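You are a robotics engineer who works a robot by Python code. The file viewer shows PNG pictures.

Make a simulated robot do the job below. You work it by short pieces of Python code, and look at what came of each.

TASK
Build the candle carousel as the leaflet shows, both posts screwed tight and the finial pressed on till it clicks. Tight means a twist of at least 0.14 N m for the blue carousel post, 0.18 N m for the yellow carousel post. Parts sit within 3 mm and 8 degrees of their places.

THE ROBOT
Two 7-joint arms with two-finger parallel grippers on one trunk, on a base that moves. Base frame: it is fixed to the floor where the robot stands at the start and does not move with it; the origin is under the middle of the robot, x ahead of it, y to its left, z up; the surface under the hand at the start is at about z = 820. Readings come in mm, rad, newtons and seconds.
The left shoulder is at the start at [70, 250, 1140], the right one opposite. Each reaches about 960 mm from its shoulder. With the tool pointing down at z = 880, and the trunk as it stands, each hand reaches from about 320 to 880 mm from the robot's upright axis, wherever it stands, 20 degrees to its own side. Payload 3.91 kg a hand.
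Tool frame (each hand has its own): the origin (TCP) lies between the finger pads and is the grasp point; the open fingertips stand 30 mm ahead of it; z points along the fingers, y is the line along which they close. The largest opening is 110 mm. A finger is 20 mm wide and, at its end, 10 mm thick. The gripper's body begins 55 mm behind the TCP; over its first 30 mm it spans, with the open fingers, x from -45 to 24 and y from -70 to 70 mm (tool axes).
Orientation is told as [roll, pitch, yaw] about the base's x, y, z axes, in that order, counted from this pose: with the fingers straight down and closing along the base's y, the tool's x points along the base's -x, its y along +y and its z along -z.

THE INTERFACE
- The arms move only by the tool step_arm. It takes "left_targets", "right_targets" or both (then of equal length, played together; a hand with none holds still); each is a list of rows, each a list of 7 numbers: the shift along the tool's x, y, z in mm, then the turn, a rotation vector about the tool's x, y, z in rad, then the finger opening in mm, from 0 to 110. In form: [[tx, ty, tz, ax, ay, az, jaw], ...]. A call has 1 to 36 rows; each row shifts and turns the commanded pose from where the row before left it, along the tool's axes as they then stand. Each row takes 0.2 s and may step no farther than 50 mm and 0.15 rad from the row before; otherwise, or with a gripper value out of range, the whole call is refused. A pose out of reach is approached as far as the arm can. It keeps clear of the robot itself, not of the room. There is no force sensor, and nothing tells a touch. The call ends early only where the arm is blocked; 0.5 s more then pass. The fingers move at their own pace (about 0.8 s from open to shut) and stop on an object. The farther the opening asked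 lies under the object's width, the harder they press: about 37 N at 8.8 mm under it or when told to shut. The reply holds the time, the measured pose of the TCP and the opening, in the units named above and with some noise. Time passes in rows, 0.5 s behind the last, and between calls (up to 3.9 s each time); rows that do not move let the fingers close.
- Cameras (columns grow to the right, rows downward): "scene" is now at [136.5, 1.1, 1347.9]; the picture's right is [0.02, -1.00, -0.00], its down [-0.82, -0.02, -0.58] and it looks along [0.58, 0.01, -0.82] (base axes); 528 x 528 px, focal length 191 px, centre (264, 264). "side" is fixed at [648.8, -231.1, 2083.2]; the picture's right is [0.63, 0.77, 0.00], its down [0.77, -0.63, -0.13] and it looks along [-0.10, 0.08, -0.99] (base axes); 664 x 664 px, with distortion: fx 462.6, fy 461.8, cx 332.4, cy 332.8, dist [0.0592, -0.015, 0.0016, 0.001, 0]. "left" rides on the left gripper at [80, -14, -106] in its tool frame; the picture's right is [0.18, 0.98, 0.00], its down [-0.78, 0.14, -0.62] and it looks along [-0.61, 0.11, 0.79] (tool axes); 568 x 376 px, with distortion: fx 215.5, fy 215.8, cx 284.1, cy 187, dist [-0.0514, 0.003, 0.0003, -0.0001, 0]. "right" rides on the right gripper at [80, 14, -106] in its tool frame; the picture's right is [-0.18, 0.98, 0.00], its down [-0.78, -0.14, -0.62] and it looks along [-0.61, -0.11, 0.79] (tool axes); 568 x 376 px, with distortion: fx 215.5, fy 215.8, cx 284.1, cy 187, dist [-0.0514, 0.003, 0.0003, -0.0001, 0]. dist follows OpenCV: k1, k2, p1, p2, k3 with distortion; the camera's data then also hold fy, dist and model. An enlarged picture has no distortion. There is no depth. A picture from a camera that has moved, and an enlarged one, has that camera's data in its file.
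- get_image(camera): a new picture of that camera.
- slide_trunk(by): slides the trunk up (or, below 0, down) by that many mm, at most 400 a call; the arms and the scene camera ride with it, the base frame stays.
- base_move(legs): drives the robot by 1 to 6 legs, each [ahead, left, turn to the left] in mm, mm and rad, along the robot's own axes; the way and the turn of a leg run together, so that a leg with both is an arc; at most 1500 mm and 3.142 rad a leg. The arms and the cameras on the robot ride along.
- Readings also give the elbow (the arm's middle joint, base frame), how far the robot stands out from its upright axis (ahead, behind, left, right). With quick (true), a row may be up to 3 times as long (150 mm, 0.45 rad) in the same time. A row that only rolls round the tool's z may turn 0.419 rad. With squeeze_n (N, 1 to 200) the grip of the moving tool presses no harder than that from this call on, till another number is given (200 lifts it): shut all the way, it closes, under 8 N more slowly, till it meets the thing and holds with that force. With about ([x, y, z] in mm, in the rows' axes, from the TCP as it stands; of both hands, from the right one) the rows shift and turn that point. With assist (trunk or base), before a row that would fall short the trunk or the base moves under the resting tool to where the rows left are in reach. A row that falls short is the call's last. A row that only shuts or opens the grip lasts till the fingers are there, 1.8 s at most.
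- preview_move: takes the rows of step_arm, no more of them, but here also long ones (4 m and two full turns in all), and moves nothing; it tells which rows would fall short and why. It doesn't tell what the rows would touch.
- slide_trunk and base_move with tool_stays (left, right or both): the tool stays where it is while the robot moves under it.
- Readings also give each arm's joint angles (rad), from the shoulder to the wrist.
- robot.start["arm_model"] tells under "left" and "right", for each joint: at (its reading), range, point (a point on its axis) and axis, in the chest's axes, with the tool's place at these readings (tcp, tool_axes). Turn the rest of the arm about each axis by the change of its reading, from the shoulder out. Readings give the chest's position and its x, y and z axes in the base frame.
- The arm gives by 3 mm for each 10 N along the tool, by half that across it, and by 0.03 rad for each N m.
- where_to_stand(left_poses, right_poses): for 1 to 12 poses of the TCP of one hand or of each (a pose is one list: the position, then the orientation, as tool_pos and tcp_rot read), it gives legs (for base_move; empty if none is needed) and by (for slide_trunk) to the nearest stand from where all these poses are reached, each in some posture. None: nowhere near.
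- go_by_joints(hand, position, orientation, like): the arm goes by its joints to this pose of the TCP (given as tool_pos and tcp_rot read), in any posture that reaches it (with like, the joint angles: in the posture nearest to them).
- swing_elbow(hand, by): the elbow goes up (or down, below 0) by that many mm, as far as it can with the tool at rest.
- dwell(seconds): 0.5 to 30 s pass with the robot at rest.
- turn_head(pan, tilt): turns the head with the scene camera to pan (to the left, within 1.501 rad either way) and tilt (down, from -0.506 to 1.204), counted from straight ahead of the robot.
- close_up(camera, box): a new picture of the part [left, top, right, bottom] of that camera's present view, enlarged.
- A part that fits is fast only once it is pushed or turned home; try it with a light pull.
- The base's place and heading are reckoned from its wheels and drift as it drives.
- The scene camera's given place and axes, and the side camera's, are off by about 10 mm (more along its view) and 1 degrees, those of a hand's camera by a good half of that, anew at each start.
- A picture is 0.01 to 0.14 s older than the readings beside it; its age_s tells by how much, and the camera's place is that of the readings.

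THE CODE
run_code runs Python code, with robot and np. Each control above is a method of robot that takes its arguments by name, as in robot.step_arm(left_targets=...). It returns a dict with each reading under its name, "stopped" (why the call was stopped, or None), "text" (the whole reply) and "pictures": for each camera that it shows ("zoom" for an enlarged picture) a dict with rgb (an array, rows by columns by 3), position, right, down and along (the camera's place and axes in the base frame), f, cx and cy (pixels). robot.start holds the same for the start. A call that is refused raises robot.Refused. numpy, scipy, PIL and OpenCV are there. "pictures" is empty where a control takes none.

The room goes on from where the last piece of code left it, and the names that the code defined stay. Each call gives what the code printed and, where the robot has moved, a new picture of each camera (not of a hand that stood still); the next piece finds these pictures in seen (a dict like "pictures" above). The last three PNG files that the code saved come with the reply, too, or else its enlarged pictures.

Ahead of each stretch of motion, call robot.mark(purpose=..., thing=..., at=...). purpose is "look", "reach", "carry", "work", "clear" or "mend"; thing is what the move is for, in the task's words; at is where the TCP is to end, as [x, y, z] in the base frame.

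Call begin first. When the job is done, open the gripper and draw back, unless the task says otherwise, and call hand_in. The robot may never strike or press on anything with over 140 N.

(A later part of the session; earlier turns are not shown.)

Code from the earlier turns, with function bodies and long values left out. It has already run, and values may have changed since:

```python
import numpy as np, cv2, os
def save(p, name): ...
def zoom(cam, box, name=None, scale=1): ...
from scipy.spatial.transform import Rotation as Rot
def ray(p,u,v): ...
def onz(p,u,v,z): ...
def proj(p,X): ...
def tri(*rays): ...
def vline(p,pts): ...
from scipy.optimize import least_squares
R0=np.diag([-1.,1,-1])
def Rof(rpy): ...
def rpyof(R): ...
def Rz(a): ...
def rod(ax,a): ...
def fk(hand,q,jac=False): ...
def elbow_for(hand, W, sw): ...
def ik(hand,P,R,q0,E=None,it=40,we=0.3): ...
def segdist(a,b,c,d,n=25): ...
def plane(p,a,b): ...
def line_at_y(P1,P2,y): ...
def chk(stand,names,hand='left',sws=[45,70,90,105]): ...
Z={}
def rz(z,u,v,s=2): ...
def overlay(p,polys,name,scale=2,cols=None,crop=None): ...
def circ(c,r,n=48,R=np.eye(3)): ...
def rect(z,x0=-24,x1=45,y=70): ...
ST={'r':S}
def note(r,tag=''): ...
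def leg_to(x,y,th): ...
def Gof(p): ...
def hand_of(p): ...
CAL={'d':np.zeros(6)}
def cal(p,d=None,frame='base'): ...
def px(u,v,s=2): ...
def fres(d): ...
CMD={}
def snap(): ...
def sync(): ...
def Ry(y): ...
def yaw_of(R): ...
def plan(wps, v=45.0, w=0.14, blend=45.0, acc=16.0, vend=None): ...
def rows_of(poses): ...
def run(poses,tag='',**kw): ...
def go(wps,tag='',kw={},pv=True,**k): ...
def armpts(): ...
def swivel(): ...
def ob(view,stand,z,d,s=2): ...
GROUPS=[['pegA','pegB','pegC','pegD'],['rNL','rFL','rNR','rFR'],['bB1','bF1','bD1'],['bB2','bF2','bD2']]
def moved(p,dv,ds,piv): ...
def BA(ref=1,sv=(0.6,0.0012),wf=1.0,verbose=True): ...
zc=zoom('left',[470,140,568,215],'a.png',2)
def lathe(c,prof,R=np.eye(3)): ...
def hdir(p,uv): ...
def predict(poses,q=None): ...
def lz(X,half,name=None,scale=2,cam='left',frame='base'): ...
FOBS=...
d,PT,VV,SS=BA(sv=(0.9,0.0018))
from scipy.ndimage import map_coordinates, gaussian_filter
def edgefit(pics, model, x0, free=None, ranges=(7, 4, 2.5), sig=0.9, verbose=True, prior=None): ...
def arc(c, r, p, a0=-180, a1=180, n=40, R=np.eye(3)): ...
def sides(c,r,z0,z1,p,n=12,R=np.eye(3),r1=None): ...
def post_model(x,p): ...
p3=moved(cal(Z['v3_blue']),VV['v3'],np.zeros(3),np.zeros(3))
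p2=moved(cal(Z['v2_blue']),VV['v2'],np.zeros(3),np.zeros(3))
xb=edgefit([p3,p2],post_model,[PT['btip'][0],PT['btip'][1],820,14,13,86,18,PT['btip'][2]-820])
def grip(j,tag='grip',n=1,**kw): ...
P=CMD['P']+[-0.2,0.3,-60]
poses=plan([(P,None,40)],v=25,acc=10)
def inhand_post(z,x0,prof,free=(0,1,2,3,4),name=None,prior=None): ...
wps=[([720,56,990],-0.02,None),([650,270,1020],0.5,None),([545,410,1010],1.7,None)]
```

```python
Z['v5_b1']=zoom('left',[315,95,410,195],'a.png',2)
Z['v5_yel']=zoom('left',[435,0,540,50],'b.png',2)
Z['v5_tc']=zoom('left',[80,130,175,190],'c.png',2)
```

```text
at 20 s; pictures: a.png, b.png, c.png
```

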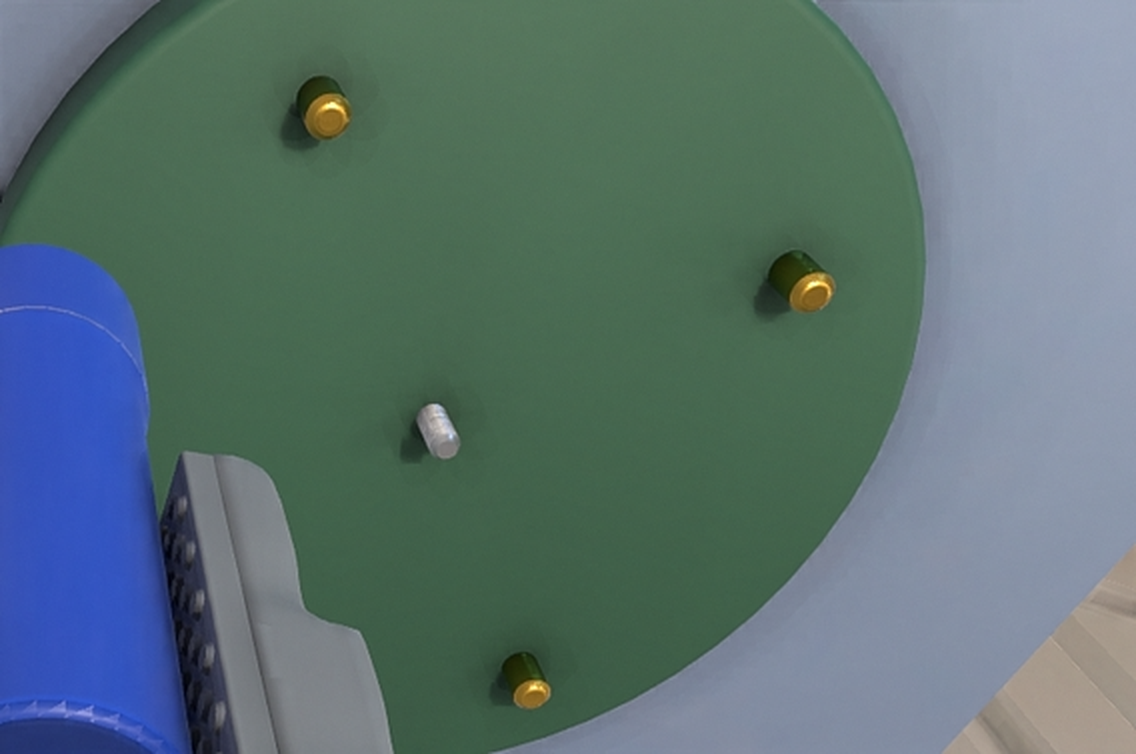

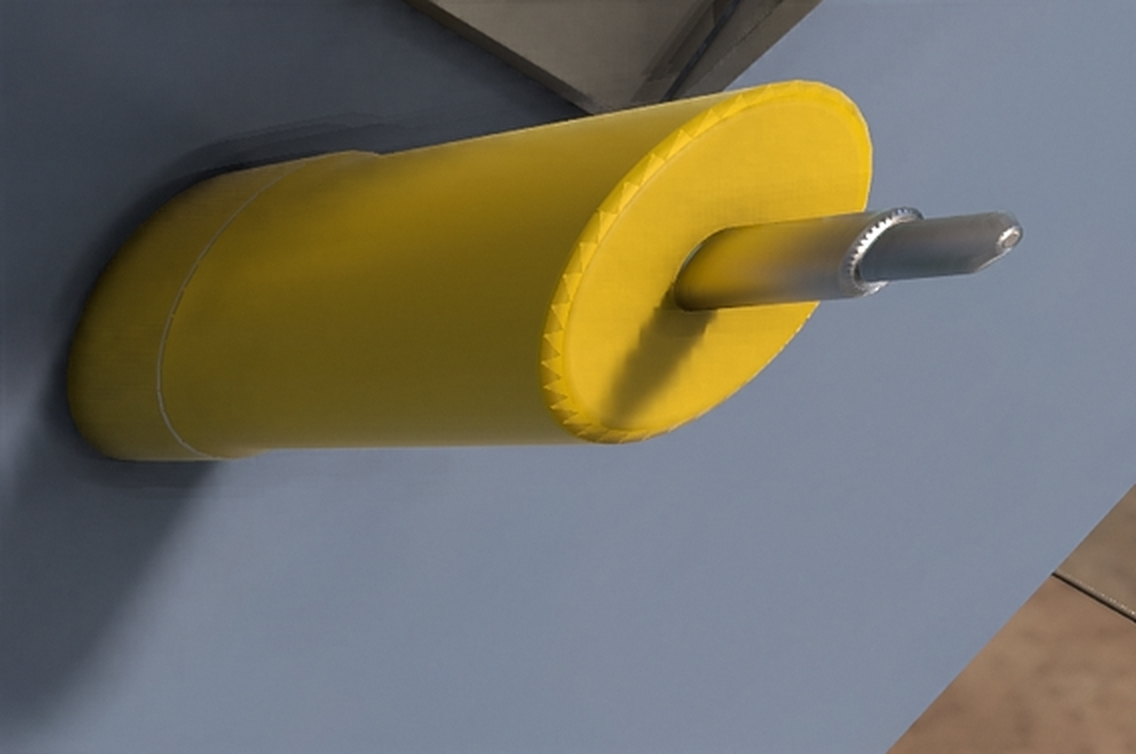

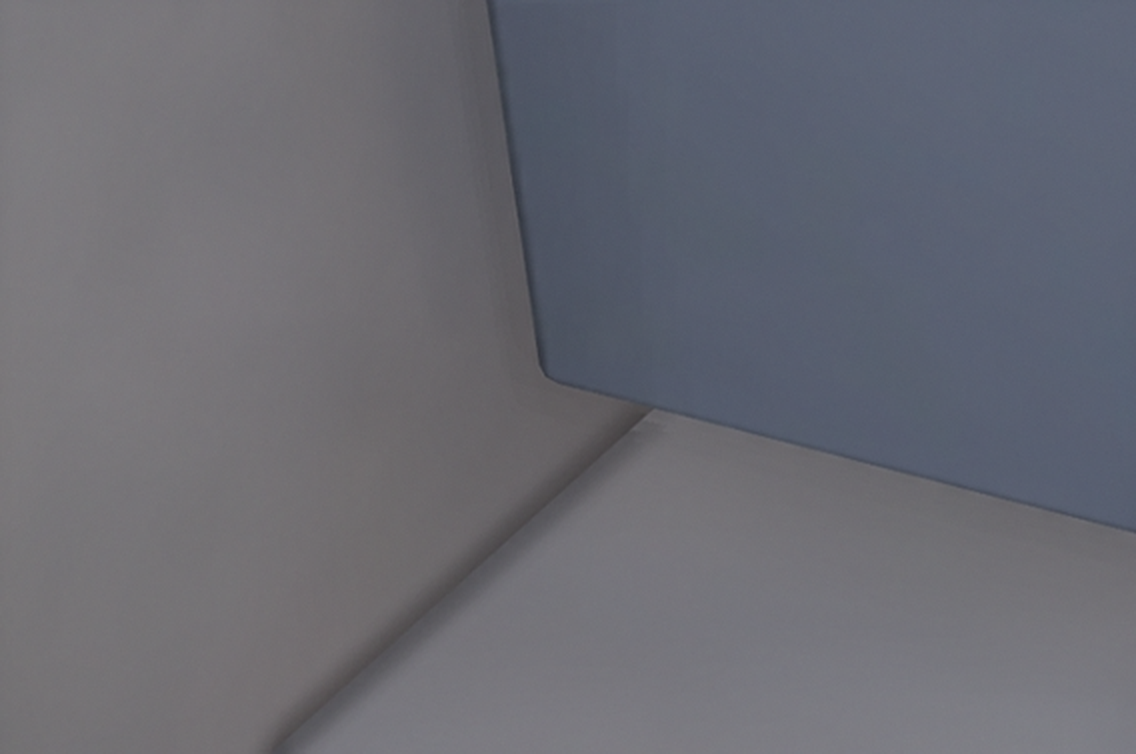

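```python
ob('v5',1,Z['v5_b1'],{'pegD':(329,119),'pegA':(815,295),'pegB':(532,695),'stud':(447,449)})
ob('v5',1,Z['v5_yel'],{'ytip':(1011,237)})
ob('v5',1,Z['v5_tc'],{'tc':(541,378)}); ob('v1',1,Z['fingR'],{'tc':(987,334)}); ob('v2',1,zc,{'tc':(372,242)})
d,PT,VV,SS=BA(sv=(0.9,0.0018)); CAL['d']=d
c0=PT['stud']
wps=[([c0[0]+30,c0[1]-8,995],2.9,None),([c0[0],c0[1],972],3.4,None)]
predict(plan(wps))
```

```text
d [  7.19  -6.22 -10.87] [ 0.5  -0.04  0.34] sig [0.52 0.38 0.82] [0.1  0.12 0.09] fo [-0.21  0.95  0.05] rms 0.3186683259937099 fing [-0.36  0.33 -0.29  0.11  0.47  0.32 -0.41  0.35  0.36 -0.06 -0.52  0.01  0.27  0.58  1.   -0.53 -0.18 -0.44  0.06 -1.51]
  v0 [ 0.05 -0.05  0.32] [ 1.33 -0.16 -0.07]
  v1 [ 0.35  0.49 -0.19] [-1.58  0.12 -1.88]
  v2 [ 0.55 -0.38  0.44] [ 0.94 -0.83  0.51]
  v3 [-0.77 -0.28 -0.17] [-0.14  0.67 -0.4 ]
  v5 [-0.22  0.24 -0.38] [ 0.42 -0.72  1.88]
  stand 0 [ 4.39 -4.5 ] -1.4804038232180352
   bB1 [580.03 -12.68 853.04] [0.82 0.75 2.07]
   bB2 [580.72   8.09 841.66] [0.83 0.73 2.14]
   bD1 [577.67 106.57 853.04] [0.8  0.76 2.07]
   bD2 [578.39 127.49 841.66] [0.81 0.8  2.14]
   bF1 [575.65 226.37 853.04] [0.83 1.03 2.07]
   bF2 [576.56 247.26 841.66] [0.86 1.11 2.14]
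   btip [723.57  53.76 928.78] [1.24 0.63 2.42]
   pegA [394.49 396.08 848.77] [1.07 1.14 1.83]
   pegB [397.52 495.15 848.75] [1.17 1.49 1.83]
   pegC [496.47 492.03 848.76] [1.06 1.57 1.84]
   pegD [493.73 393.5  848.76] [0.87 1.13 1.83]
   rFL [687.81 -95.36 841.11] [1.03 0.92 1.86]
   rFR [680.65 272.93 841.11] [1.02 1.12 1.86]
   rL1 [651.85 -96.23 841.11] [0.94 0.9  1.86]
   rL2 [664.04 -95.86 841.11] [0.97 0.91 1.86]
   rNL [618.16 -96.92 841.1 ] [0.93 0.9  1.86]
   rNR [611.1  271.21 841.1 ] [0.91 1.08 1.86]
   rR1 [644.52 272.22 841.11] [0.95 1.09 1.86]
   rR2 [656.94 272.03 841.11] [0.99 1.11 1.86]
   stud [445.36 444.4  851.03] [1.03 1.36 1.97]
   tc [784.1  578.39 819.93] [1.71 2.3  2.49]
   ytip [394.48 254.38 921.  ] [0.88 0.84 1.58]
predict: end q [ 1.1   1.54 -1.63  1.79 -1.72  1.06  0.47] err 0.0 elbow [ 127.75  492.73 1346.74] leaflet clearance end 239 min 223 q7 range -1.12 0.47
at 20 s; pictures: none, as the robot has not moved
```

```python
r=go(wps,'hover stud')
print(swivel())
Z['v6_base']=lz([445,444,845],85,'a.png')
Z['v6_c']=lz([445,444,870],25,'b.png')
```

```text
[hover stud] t=23.5 pos [446.5 444.5 972. ] rot [ 0.002  0.002 -2.883] jaw 25.6 elbow [ 123.4  489.7 1348.4] q [ 1.03  1.55 -1.56  1.8  -1.72  1.05  0.47] chest z 1362.8 stopped: None
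   hand [444.54 445.55 972.75] rpy [ 0.0002  0.0019 -2.8832] err [-0.82  1.15  0.75] rot err [ 0.0003 -0.0019  0.    ]
(np.float64(69.48653208362221), np.float64(239.82584979055883))
at 23 s; pictures: scene, left, side, a.png, b.png
```

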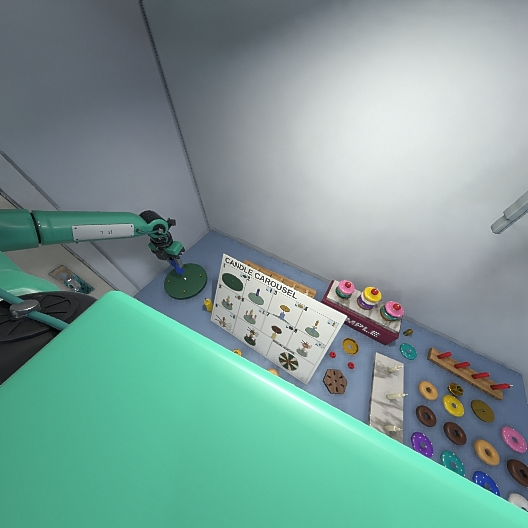

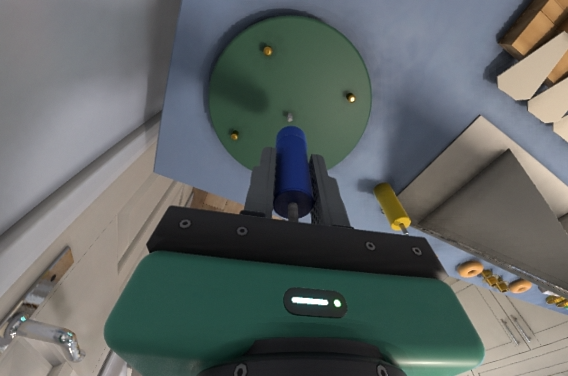

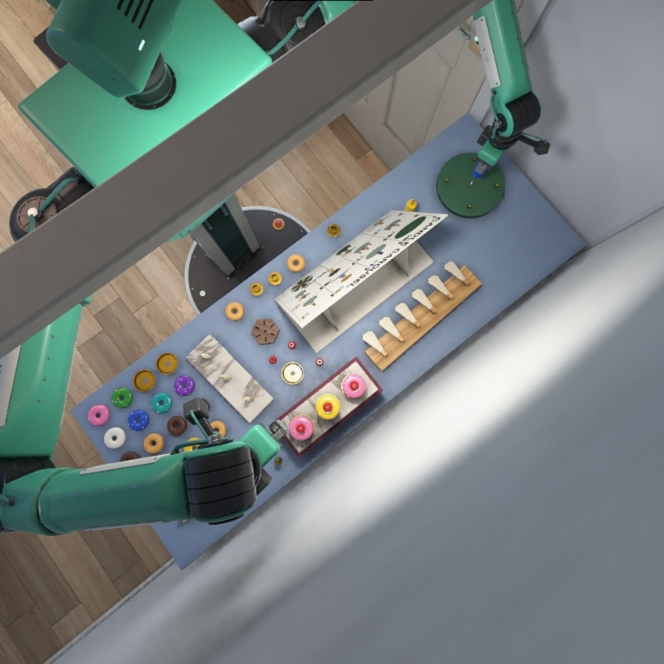

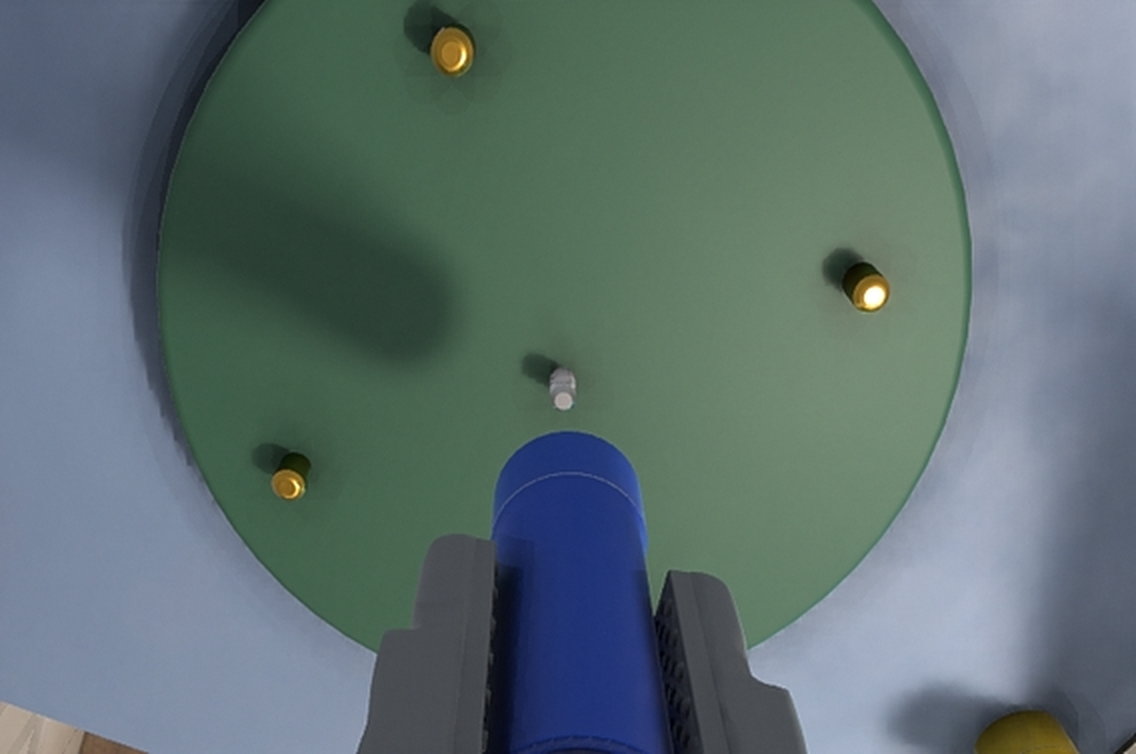

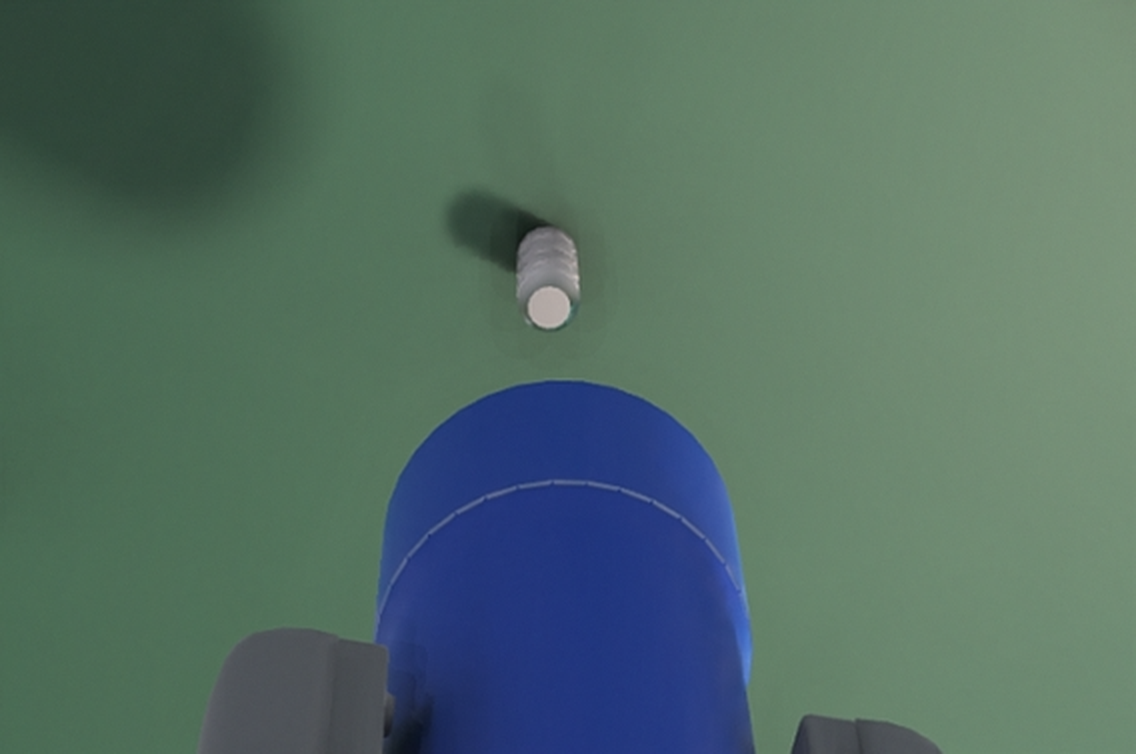

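```python
ob('v6',1,Z['v6_base'],{'pegC':(452,52.5),'pegB':(288,486),'pegD':(873,296)})
ob('v6',1,Z['v6_c'],{'stud':(549,307)})
d,PT,VV,SS=BA(sv=(0.9,0.0018)); CAL['d']=d
def true_hand(view,z):
    T,R=hand_of(z); dv=VV[view]; Rv=Rot.from_rotvec(dv[3:]).as_matrix()
    cp=cal(z)['position']; return cp+dv[:3]+Rv@(T-cp),Rv@R
T6,R6=true_hand('v6',Z['v6_c']); print('hand',T6,rpyof(R6))
# refit the post's size and the in-hand place with the new calibration
p3=moved(cal(Z['v3_blue']),VV['v3'],np.zeros(3),np.zeros(3)); p2=moved(cal(Z['v2_blue']),VV['v2'],np.zeros(3),np.zeros(3))
xb=edgefit([p3,p2],post_model,xb)
def foot_model(x,p):
    c=np.array(x[:3]); return [arc(c,x[3],p,-75,75,R=R0),*sides(c,x[3],2,10,p,R=R0)]
pt=cal(Z['v6_c'],frame='tool')
for zf in (68,69,70):
    xf=edgefit([pt],foot_model,[0,0,zf,13.95],free=(0,1,3))
    print('  foot in base',T6+R6@xf[:3],'stud',PT['stud'])
overlay(pt,foot_model(xf,pt),'a.png')
```

```text
d [  7.11  -6.44 -10.69] [ 0.42 -0.05  0.32] sig [0.51 0.34 0.78] [0.09 0.12 0.09] fo [-0.22  0.91  0.05] rms 0.3453608382933778 fing [-0.45  0.41 -0.43  0.23  0.5   0.22 -0.41  0.21  0.46 -0.02 -0.52 -0.02  0.24  0.54  1.16 -0.48 -0.2  -0.48  0.01 -1.56]
  v0 [ 0.05 -0.06  0.58] [ 1.89 -0.29 -0.07]
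  v1 [0.37 0.25 0.07] [-1.45  0.48 -2.09]
  v2 [ 0.51 -0.19  0.48] [ 1.   -0.62  0.22]
  v3 [-0.89  0.04 -0.19] [ 0.09  0.75 -0.35]
  v5 [-0.15  0.53  0.17] [ 1.46 -1.08  1.75]
  v6 [ 0.05 -0.58 -1.31] [-0.33 -0.37  0.29]
  stand 0 [ 4.12 -4.52] -1.2995687302032874
   bB1 [580.02 -12.22 852.7 ] [0.76 0.71 2.06]
   bB2 [580.71   8.58 841.32] [0.75 0.69 2.13]
   bD1 [577.64 107.11 852.7 ] [0.69 0.72 2.06]
   bD2 [578.36 128.07 841.32] [0.7  0.75 2.13]
   bF1 [575.6  227.08 852.7 ] [0.68 0.98 2.06]
   bF2 [576.51 248.02 841.32] [0.7  1.06 2.13]
   btip [723.7   54.16 928.34] [1.17 0.6  2.39]
   pegA [394.24 396.82 848.96] [0.79 0.74 1.37]
   pegB [397.16 496.18 848.94] [0.86 0.9  1.37]
   pegC [496.51 493.55 848.93] [0.73 0.9  1.37]
   pegD [493.62 394.17 848.96] [0.64 0.7  1.37]
   rFL [687.83 -94.89 840.7 ] [0.99 0.89 1.84]
   rFR [680.75 273.79 840.69] [0.9  1.04 1.84]
   rL1 [651.87 -95.76 840.7 ] [0.9  0.87 1.84]
   rL2 [664.06 -95.39 840.7 ] [0.93 0.88 1.84]
   rNL [618.17 -96.46 840.69] [0.89 0.87 1.84]
   rNR [611.1  272.06 840.69] [0.75 1.01 1.84]
   rR1 [644.57 273.07 840.7 ] [0.82 1.02 1.84]
   rR2 [657.01 272.89 840.7 ] [0.87 1.03 1.84]
   stud [445.2  445.13 851.4 ] [0.74 0.77 1.39]
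   tc [784.13 579.3  820.2 ] [1.54 2.23 2.46]
   ytip [394.33 254.82 921.17] [0.68 0.7  1.24]
hand [444.64 444.91 971.43] [ 0.    0.   -2.88]
fit [723.918  54.121 819.263  13.944  13.04   91.005  19.531 108.845] median px 0.25 n 319
fit [ 0.395 -0.142 68.    13.876] median px 0.03 n 64
  foot in base [445.14 445.14 903.43] stud [445.2  445.13 851.4 ]
fit [-0.079 -0.03  69.    13.955] median px 0.02 n 64
  foot in base [444.71 444.91 902.43] stud [445.2  445.13 851.4 ]
fit [-0.551  0.08  70.    14.031] median px 0.01 n 64
  foot in base [444.29 444.69 901.42] stud [445.2  445.13 851.4 ]
at 23 s; pictures: a.png
```

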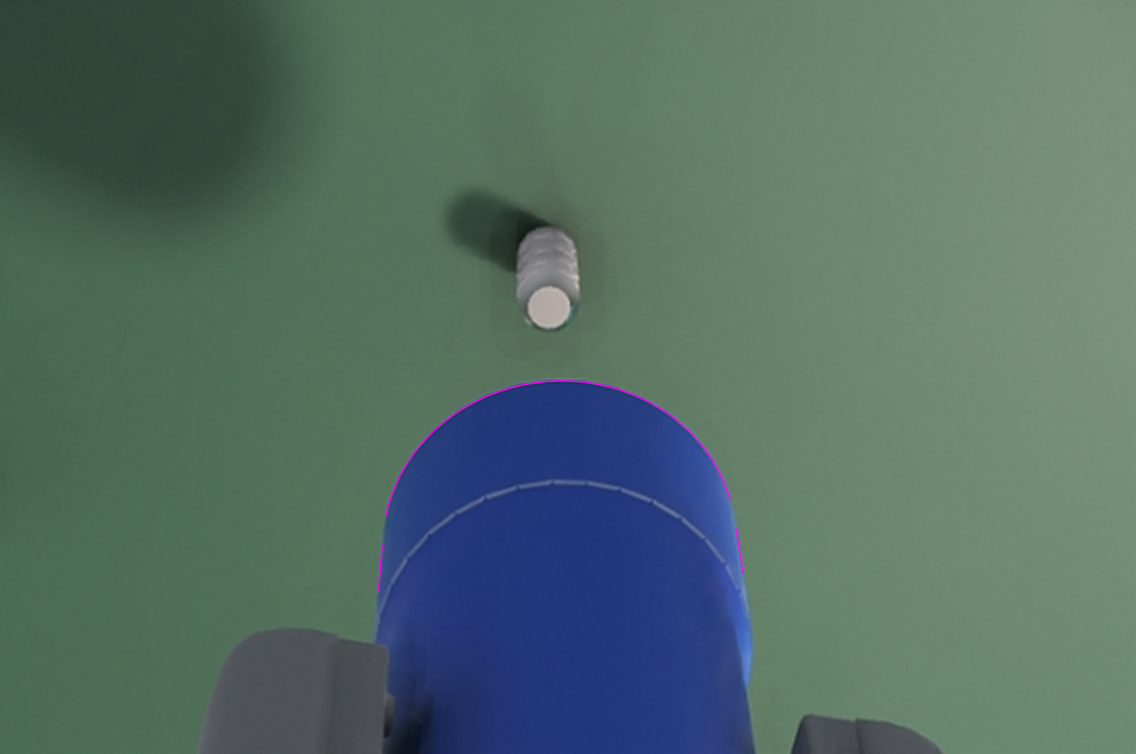

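```python
p6=moved(cal(Z['v6_base']),VV['v6'],np.zeros(3),np.zeros(3)); p5=moved(cal(Z['v5_b1']),VV['v5'],np.zeros(3),np.zeros(3)); p6c=moved(cal(Z['v6_c']),VV['v6'],np.zeros(3),np.zeros(3))
PEG=np.array([PT['peg'+k] for k in 'ABCD']); print(PEG.mean(0),np.linalg.norm(PEG[:,:2]-PEG.mean(0)[:2],axis=1),np.degrees(np.arctan2(*(PEG[:,1::-1]-PEG.mean(0)[1::-1]).T)))
def pegm(x,p):
    out=[]
    for k in ([1,2,3] if p is p6 else [0,1,3]):
        c=PEG[k].copy(); out+=[arc([c[0],c[1],x[0]],x[1],p,-60,60,10),arc([c[0],c[1],x[2]],x[1],p,-180,180,24)]
    return out
xp=edgefit([p6,p5],pegm,[838,4.5,847.5],ranges=(3,2))
overlay(p5,pegm(xp,p5)+[circ([445.3,445.2,xp[0]-2],100)],'a.png')
xs=edgefit([p6c],lambda x,p:[arc([445.2,445.13,x[0]],x[1],p,-60,60,14),*sides([445.2,445.13,0],x[1],842,849,p)],[838,3],ranges=(4,2))
overlay(p6,pegm(xp,p6)+[circ([445.3,445.2,xp[0]-2],100)],'b.png')
```

```text
[445.38 445.18 848.95] [70.39 70.19 70.39 70.21] [-136.6   133.39   43.41  -46.6 ]
fit [837.617   3.949 848.031] median px 0.38 n 195
fit [838.029   2.97 ] median px 0.21 n 38
at 23 s; pictures: a.png, b.png
```

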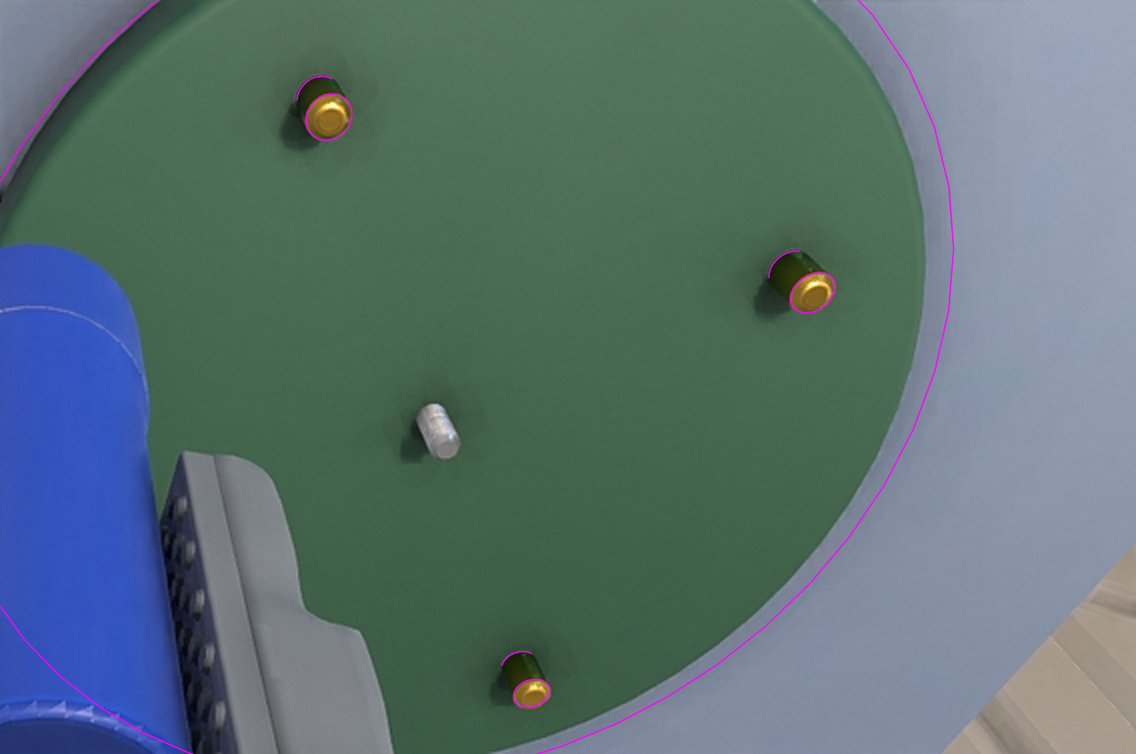

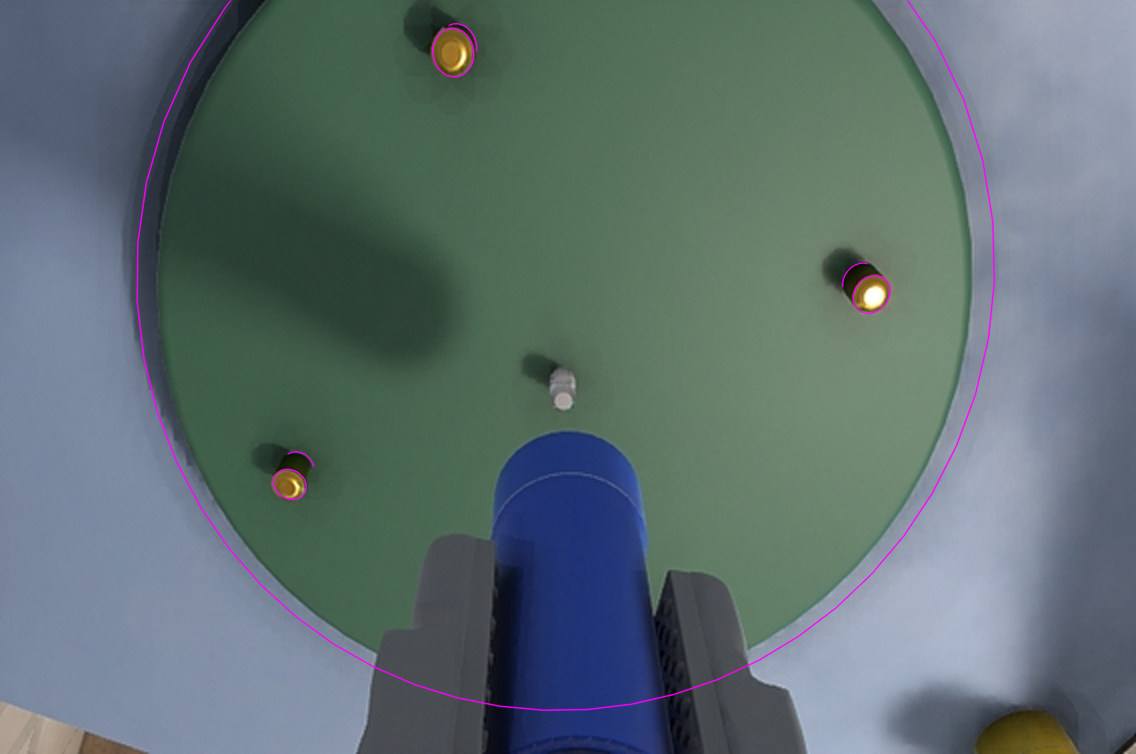

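```python
def edgefit(pics,model,x0,free=None,ranges=(7,4,2.5),sig=0.9,verbose=True,prior=None,masks=None,gmin=1.5):
    x=np.array(x0,float); free=list(range(len(x))) if free is None else list(free)
    ims=[gaussian_filter(p['rgb'].astype(float),(sig,sig,0)) for p in pics]
    for rg in ranges:
        data=[]
        for ip,(p,im) in enumerate(zip(pics,ims)):
            polys=model(x,p); uv=[proj(p,P) for P in polys]
            t=np.concatenate([np.gradient(a,axis=0) for a in uv]); uv=np.concatenate(uv); t/=np.linalg.norm(t,axis=1)[:,None]+1e-9; n=np.stack([-t[:,1],t[:,0]],1)
            s=np.arange(-rg-1,rg+1.01,0.25); prof=0
            for dt in(-1,0,1):
                pts=uv[:,None]+n[:,None]*s[None,:,None]+dt*t[:,None]
                prof=prof+np.stack([map_coordinates(im[...,c],[pts[...,1],pts[...,0]],order=1,mode='nearest') for c in range(3)],-1)/3
            g=np.linalg.norm(prof[:,4:]-prof[:,:-4],axis=-1); sc=s[2:-2]
            k=np.argmax(g*np.exp(-.5*(sc/(1.2*rg))**2),1); gm=g[np.arange(len(k)),k]
            ok=(k>0)&(k<g.shape[1]-1)&(gm>gmin)&(uv[:,0]>2)&(uv[:,1]>2)&(uv[:,0]<im.shape[1]-3)&(uv[:,1]<im.shape[0]-3)
            if masks is not None and masks[ip] is not None:
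                ii=np.clip(np.round(uv).astype(int),0,[im.shape[1]-1,im.shape[0]-1]); ok&=masks[ip][ii[:,1],ii[:,0]]==0
            data.append((p,uv+n*sc[k][:,None],n,ok*np.sqrt(np.minimum(gm,12)/12)))
        def res(y):
            xx=x.copy(); xx[free]=y; out=[]
            for p,tg,n,w in data: out.append(((proj(p,np.concatenate(model(xx,p)))-tg)*n).sum(1)*w)
            if prior is not None: out.append(np.repeat(np.asarray(prior(xx))/10,100))
            return np.concatenate(out)
        sol=least_squares(res,x[free],loss='cauchy',f_scale=0.6,x_scale='jac'); x[free]=sol.x
    m=sum(len(dd[3]) for dd in data); f=sol.fun[:m]
    if verbose: print('fit',np.array2string(x,precision=4),'median px %.2f'%np.median(np.abs(f[f!=0])),'n %d/%d'%((f!=0).sum(),m))
    return x
def box(x0,x1,y0,y1,z0,z1): return np.array([[x,y,z] for x in(x0,x1) for y in(y0,y1) for z in(z0,z1)],float)
def hullmask(p,sets,m=None,grow=4):
    m=np.zeros(p['rgb'].shape[:2],np.uint8) if m is None else m
    for P in sets:
        h=cv2.convexHull(np.round(np.clip(proj(p,P),-5000,5000)).astype(np.int32)); cv2.fillConvexPoly(m,h,1); cv2.polylines(m,[h],True,1,2*grow)
    return m
def cyl(c,r,z0,z1): return np.r_[circ([c[0],c[1],z0],r,16),circ([c[0],c[1],z1],r,16)]
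HELD=[]
def handmask(z):
    w=ST['r']['left_grip_width']/2
    return hullmask(cal(z,frame='tool'),[box(-10,10,w,w+11,-60,30),box(-10,10,-w-11,-w,-60,30),box(-10,10,w,w+17,-60,3),box(-10,10,-w-17,-w,-60,3),box(-25,24,-72,72,-85,-55)]+HELD)
CAR=dict(c=np.array([445.3,445.15,838.]),a=np.radians(43.4),R=95.,zr=-2.,rp=70.3)
def pose_T(x): return Rot.from_rotvec([x[3],x[4],0]).as_matrix()@Rz(x[5]),np.array(x[:3])
def pegxy(k,c=None,a=None):
    c=CAR['c'] if c is None else c; a=CAR['a'] if a is None else a
    return np.array(c)+CAR['rp']*np.array([np.cos(a+k*np.pi/2),np.sin(a+k*np.pi/2),0])
BARE=[0,1,2,3]
def base_model(x,p):
    R,c=pose_T(x); out=[circ(c+R@[0,0,x[7]],x[6],150,R)]
    for k in BARE:
        q=c+R@np.array([CAR['rp']*np.cos(k*np.pi/2),CAR['rp']*np.sin(k*np.pi/2),0])
        out+=[circ(q+R@[0,0,10.0],3.95,24,R),arc(q,3.95,p,-60,60,8,R)]
    return out
xr=edgefit([p6],base_model,[*CAR['c'],0,0,CAR['a'],95,-2],free=(6,7),masks=[hullmask(cal(Z['v6_base'],frame='tool'),[box(-10,10,-30,30,-60,30),cyl([0,0],14,0,70)])])
CAR['R'],CAR['zr']=xr[6],xr[7]
robot.mark(purpose="carry", thing="blue carousel post", at=[445.2,445.1,917])
P=CMD['P']+[0.6,0.25,0]
r=go([(P+[0,0,-30],None,None),(P+[0,0,-55],None,None)],'onto stud',v=20,acc=8,vend=2)
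HELD=[cyl([0,0],14,-21,70)]
Z['v7']=lz([445,444,845],95,'a.png')
```

```text
fit [445.3    445.15   838.       0.       0.       0.7575  95.43    -2.9912] median px 0.50 n 162/283
[onto stud] t=24.8 pos [447.8 444.7 917.3] rot [-0.001 -0.001 -2.885] jaw 25.6 elbow [ 146.8  486.8 1329.8] q [ 0.95  1.47 -1.6   1.71 -1.75  0.95  0.48] chest z 1363.1 stopped: None
   hand [446.61 444.74 918.28] rpy [-0.0009  0.0001 -2.8835] err [0.65 0.09 1.28] rot err [ 0.0009  0.0001 -0.0003]
at 25 s; pictures: scene, left, side, a.png
```

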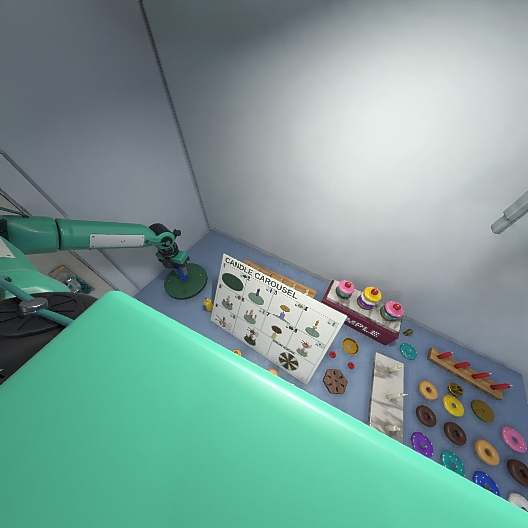

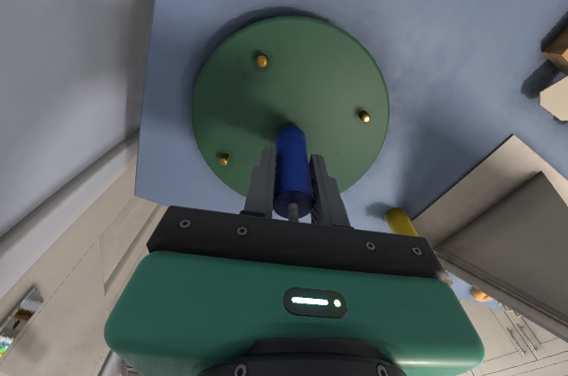

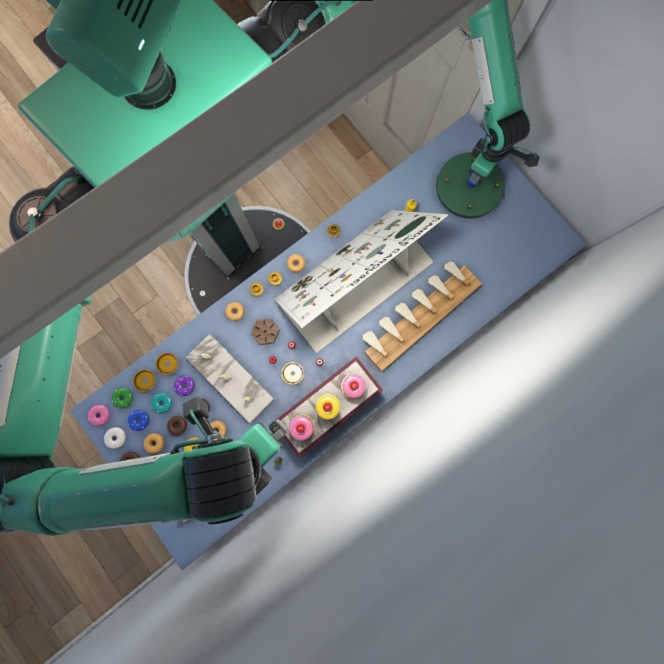

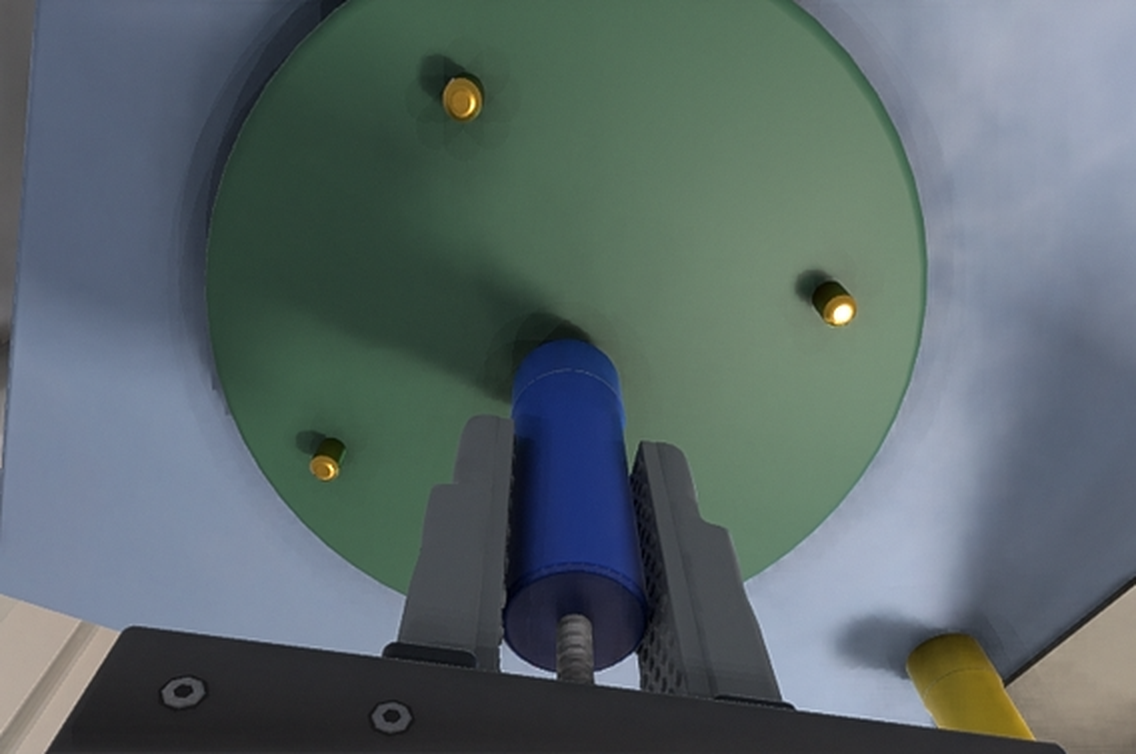

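```python
EXTRA=[]   # other things (base frame point sets) that hide the base
def locate(z=None,name=None,ranges=(7,4,2.5),x0=None,stilt=0.002,verbose=True):
    if z is None:
        z=lz(CAR['c'],112)
    p=cal(z); m=hullmask(p,EXTRA,handmask(z))
    x0=[*CAR['c'],0,0,CAR['a'],CAR['R'],CAR['zr']] if x0 is None else x0
    x=edgefit([p],base_model,x0,free=range(6),masks=[m],ranges=ranges,prior=lambda x:[0.5*x[3]/stilt,0.5*x[4]/stilt,0.5*(x[2]-838)/1.2],verbose=verbose)
    if name: overlay(p,base_model(x,p),name)
    # hand in the frame in which the base has its nominal pose
    R,c=pose_T(x); T,Rh=hand_of(z); Rn=Rz(CAR['a'])
    Th=CAR['c']+Rn@R.T@(T-c); Rt=Rn@R.T@Rh
    ST['Th'],ST['Rt'],ST['xbase']=Th,Rt,x
    if verbose: print('  true hand',Th,'rpy',np.array2string(rpyof(Rt),precision=4),' minus cmd',Th-CMD['P'],'tilt',np.array2string(Rot.from_matrix(Rt@CMD['R'].T).as_rotvec(),precision=4))
    return Th,Rt
Th,Rt=locate(name='a.png')
print('foot',Th+Rt@[-0.2,0,69.3])
zf=lz([0,0,69],25,frame='tool'); pt=cal(zf,frame='tool')
xf=edgefit([pt],foot_model,[0,0,69.3,13.98],free=(0,1))
```

```text
fit [445.3027 445.1689 839.5599  -0.0033   0.0044   0.7583  95.43    -2.9912] median px 0.25 n 211/283
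  true hand [446.26 444.46 916.72] rpy [-0.003   0.0052 -2.8843]  minus cmd [ 0.3  -0.19 -0.28] tilt [ 0.0042 -0.0043 -0.0011]
foot [446.37 444.71 847.42]
fit [-0.1541 -0.0293 69.3    13.98  ] median px 0.24 n 64/64
at 25 s; pictures: a.png
```

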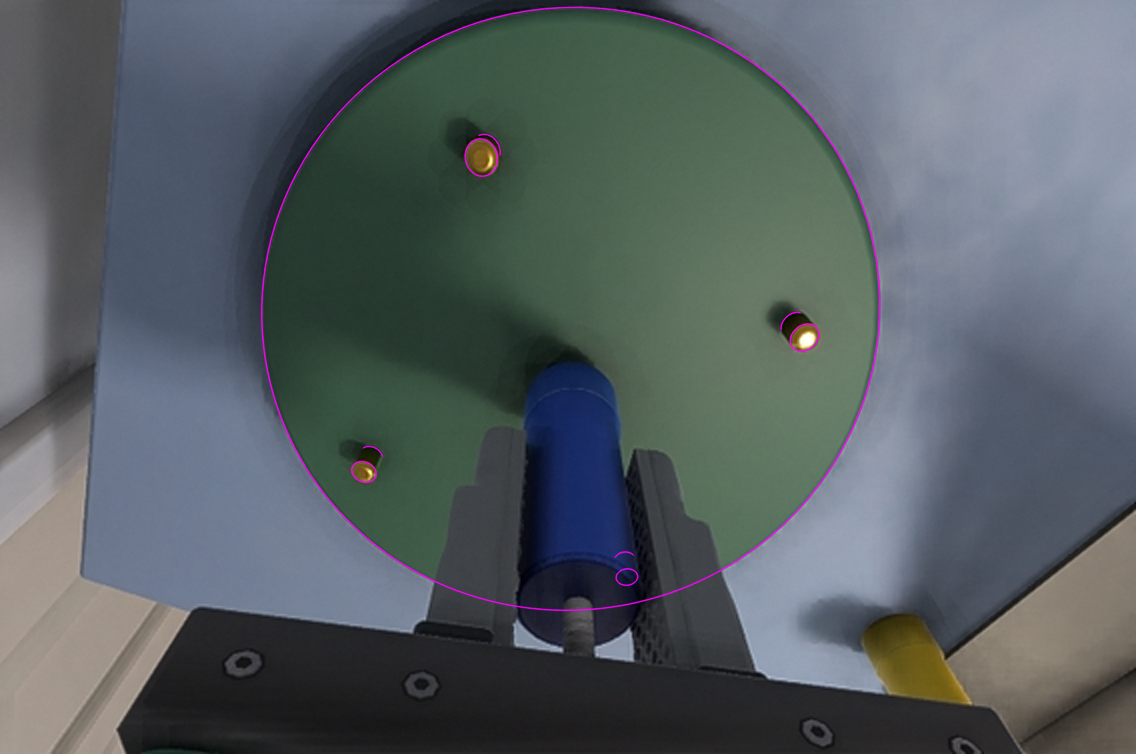

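```python
try: print(robot.preview_move(left_targets=[[0,0,0.2,0,0,0.4,0]])['text'])
except Exception as e: print('refused',e)
robot.mark(purpose="work", thing="blue carousel post", at=[445.3,445.1,912])
def turn_poses(P0,R0_,ang,dz,jaw,step=0.4,lat=(0,0)):
    n=int(np.ceil(abs(ang)/step)); out=[]
    for i in range(1,n+1):
        f=i/n; out.append((P0+np.array([lat[0]*f,lat[1]*f,dz*f]),R0_@Rz(ang*f),jaw))
    return out
P1=CMD['P']+[-0.6,0.2,-3.0]
poses=[(CMD['P']+[-0.3,0.1,-1.5],CMD['R'],0.),(P1,CMD['R'],0.)]
try:
    r=run(poses+turn_poses(P1,CMD['R'],3.3,-1.6,0.,step=0.3),'screw 1')
except robot.Refused as e:
    print('refused',e)
```

```text
every row is in reach
[screw 1] t=27.9 pos [445.2 443.9 913.5] rot [-0.002  0.     0.101] jaw 25.6 elbow [ 151.6  489.3 1325.8] q [ 0.97  1.46 -1.62  1.71 -1.75  0.94 -2.82] chest z 1363.6 stopped: None
   hand [446.35 443.61 913.74] rpy [-0.0011  0.0018  0.099 ] err [ 0.99 -1.24  1.34] rot err [-0.0012  0.0017 -0.001 ]
at 28 s; pictures: scene, left, side
```

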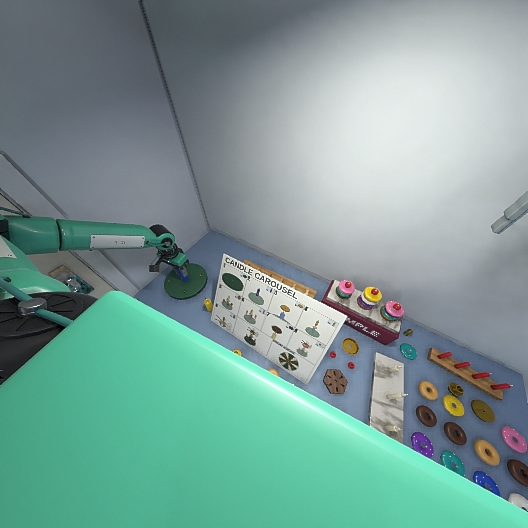

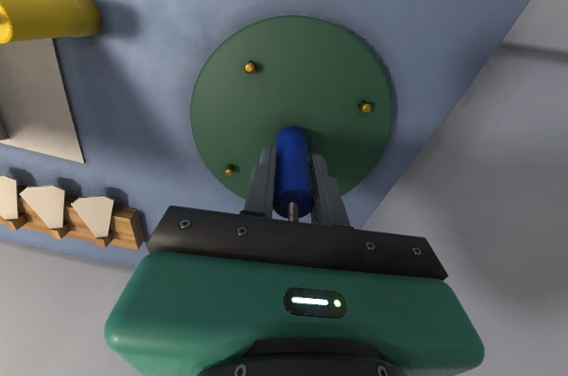

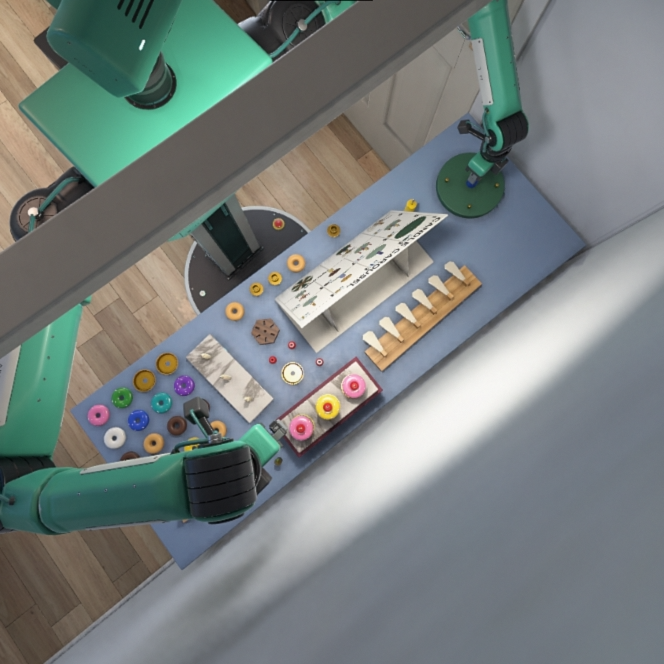

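```python
Th,Rt=locate(name='a.png')
print('foot',Th+Rt@[-0.2,0,69.3])
zf=lz([0,0,69],25,frame='tool'); pt=cal(zf,frame='tool')
xf=edgefit([pt],foot_model,[0,0,69.3,13.98],free=(0,1))
zs=lz([445,445,850],45,'b.png',cam='scene')
```

```text
fit [447.0365 443.5885 839.7151  -0.0006  -0.0056   0.7535  95.43    -2.9912] median px 0.25 n 210/283
  true hand [445.03 445.12 912.03] rpy [0.0001 0.0073 0.1031]  minus cmd [-0.33  0.27 -0.37] tilt [-0.0006  0.0073  0.0031]
foot [444.72 445.1  842.73]
fit [-0.1644 -0.057  69.3    13.98  ] median px 0.01 n 64/64
at 28 s; pictures: a.png, b.png
```

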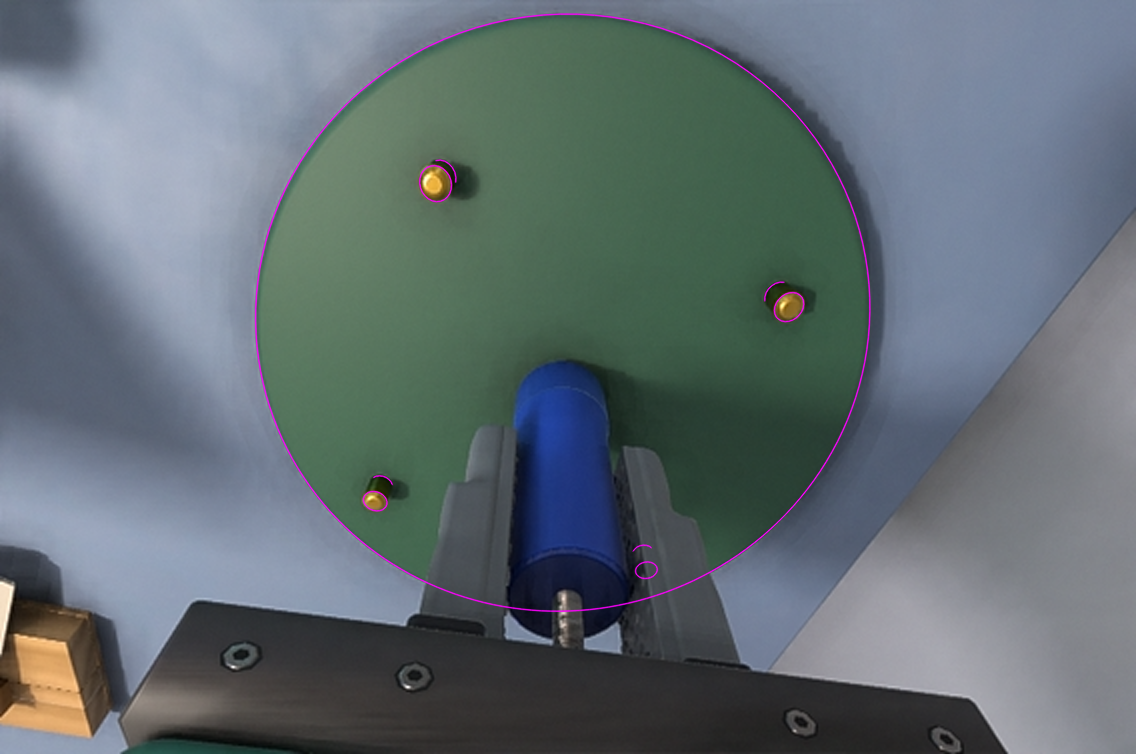

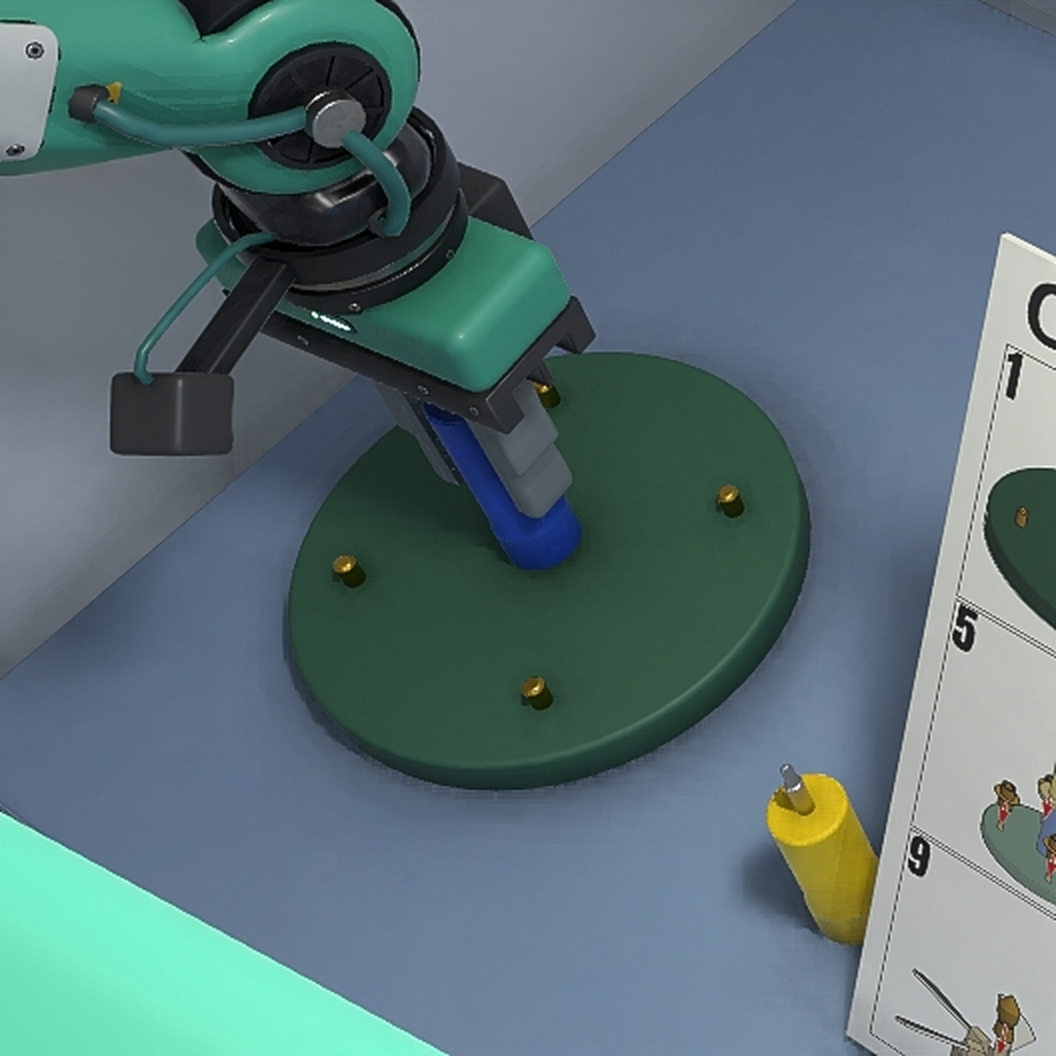

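```python
def rewind(ang,jaw=36.,dz=0,tag='rewind'):
    poses=[(CMD['P'].copy(),CMD['R'].copy(),jaw)]+turn_poses(CMD['P'],CMD['R'],-ang,dz,jaw,step=0.415)
    return run(poses,tag)
r=rewind(5.7)
HELD=[cyl([0,0],14,-21,72)]
Th,Rt=locate(name='a.png')
def post_depth(z0=69.3,name=None,r=13.98):
    zf=lz([0,0,z0],25,frame='tool'); pt=cal(zf,frame='tool')
    xf=edgefit([pt],foot_model,[0,0,z0,r],free=(0,1),ranges=(14,7,3))
    if name: overlay(pt,foot_model(xf,pt),name)
    return xf
xf=post_depth(name='b.png')
```

```text
[rewind] t=31.6 pos [447.  443.  914.3] rot [-0.005 -0.002 -0.48 ] jaw 35.4 elbow [ 150.3  488.8 1325.8] q [ 0.9   1.46 -1.54  1.7  -1.75  0.94  2.88] chest z 1363.8 stopped: None
   hand [446.17 443.09 914.3 ] rpy [-0.0037 -0.0031 -0.4825] err [ 0.81 -1.76  1.9 ] rot err [-0.0047 -0.001   0.0007]
fit [445.5185 443.2318 839.7135  -0.004   -0.0041   0.7568  95.43    -2.9912] median px 0.25 n 209/283
  true hand [446.26 444.7  912.58] rpy [-0.002   0.0024 -0.4819]  minus cmd [ 0.9  -0.15  0.18] tilt [-0.0006  0.0031  0.0013]
fit [ 1.5889 -0.126  69.3    13.98  ] median px 0.24 n 64/64
at 32 s; pictures: scene, left, side, a.png, b.png
```

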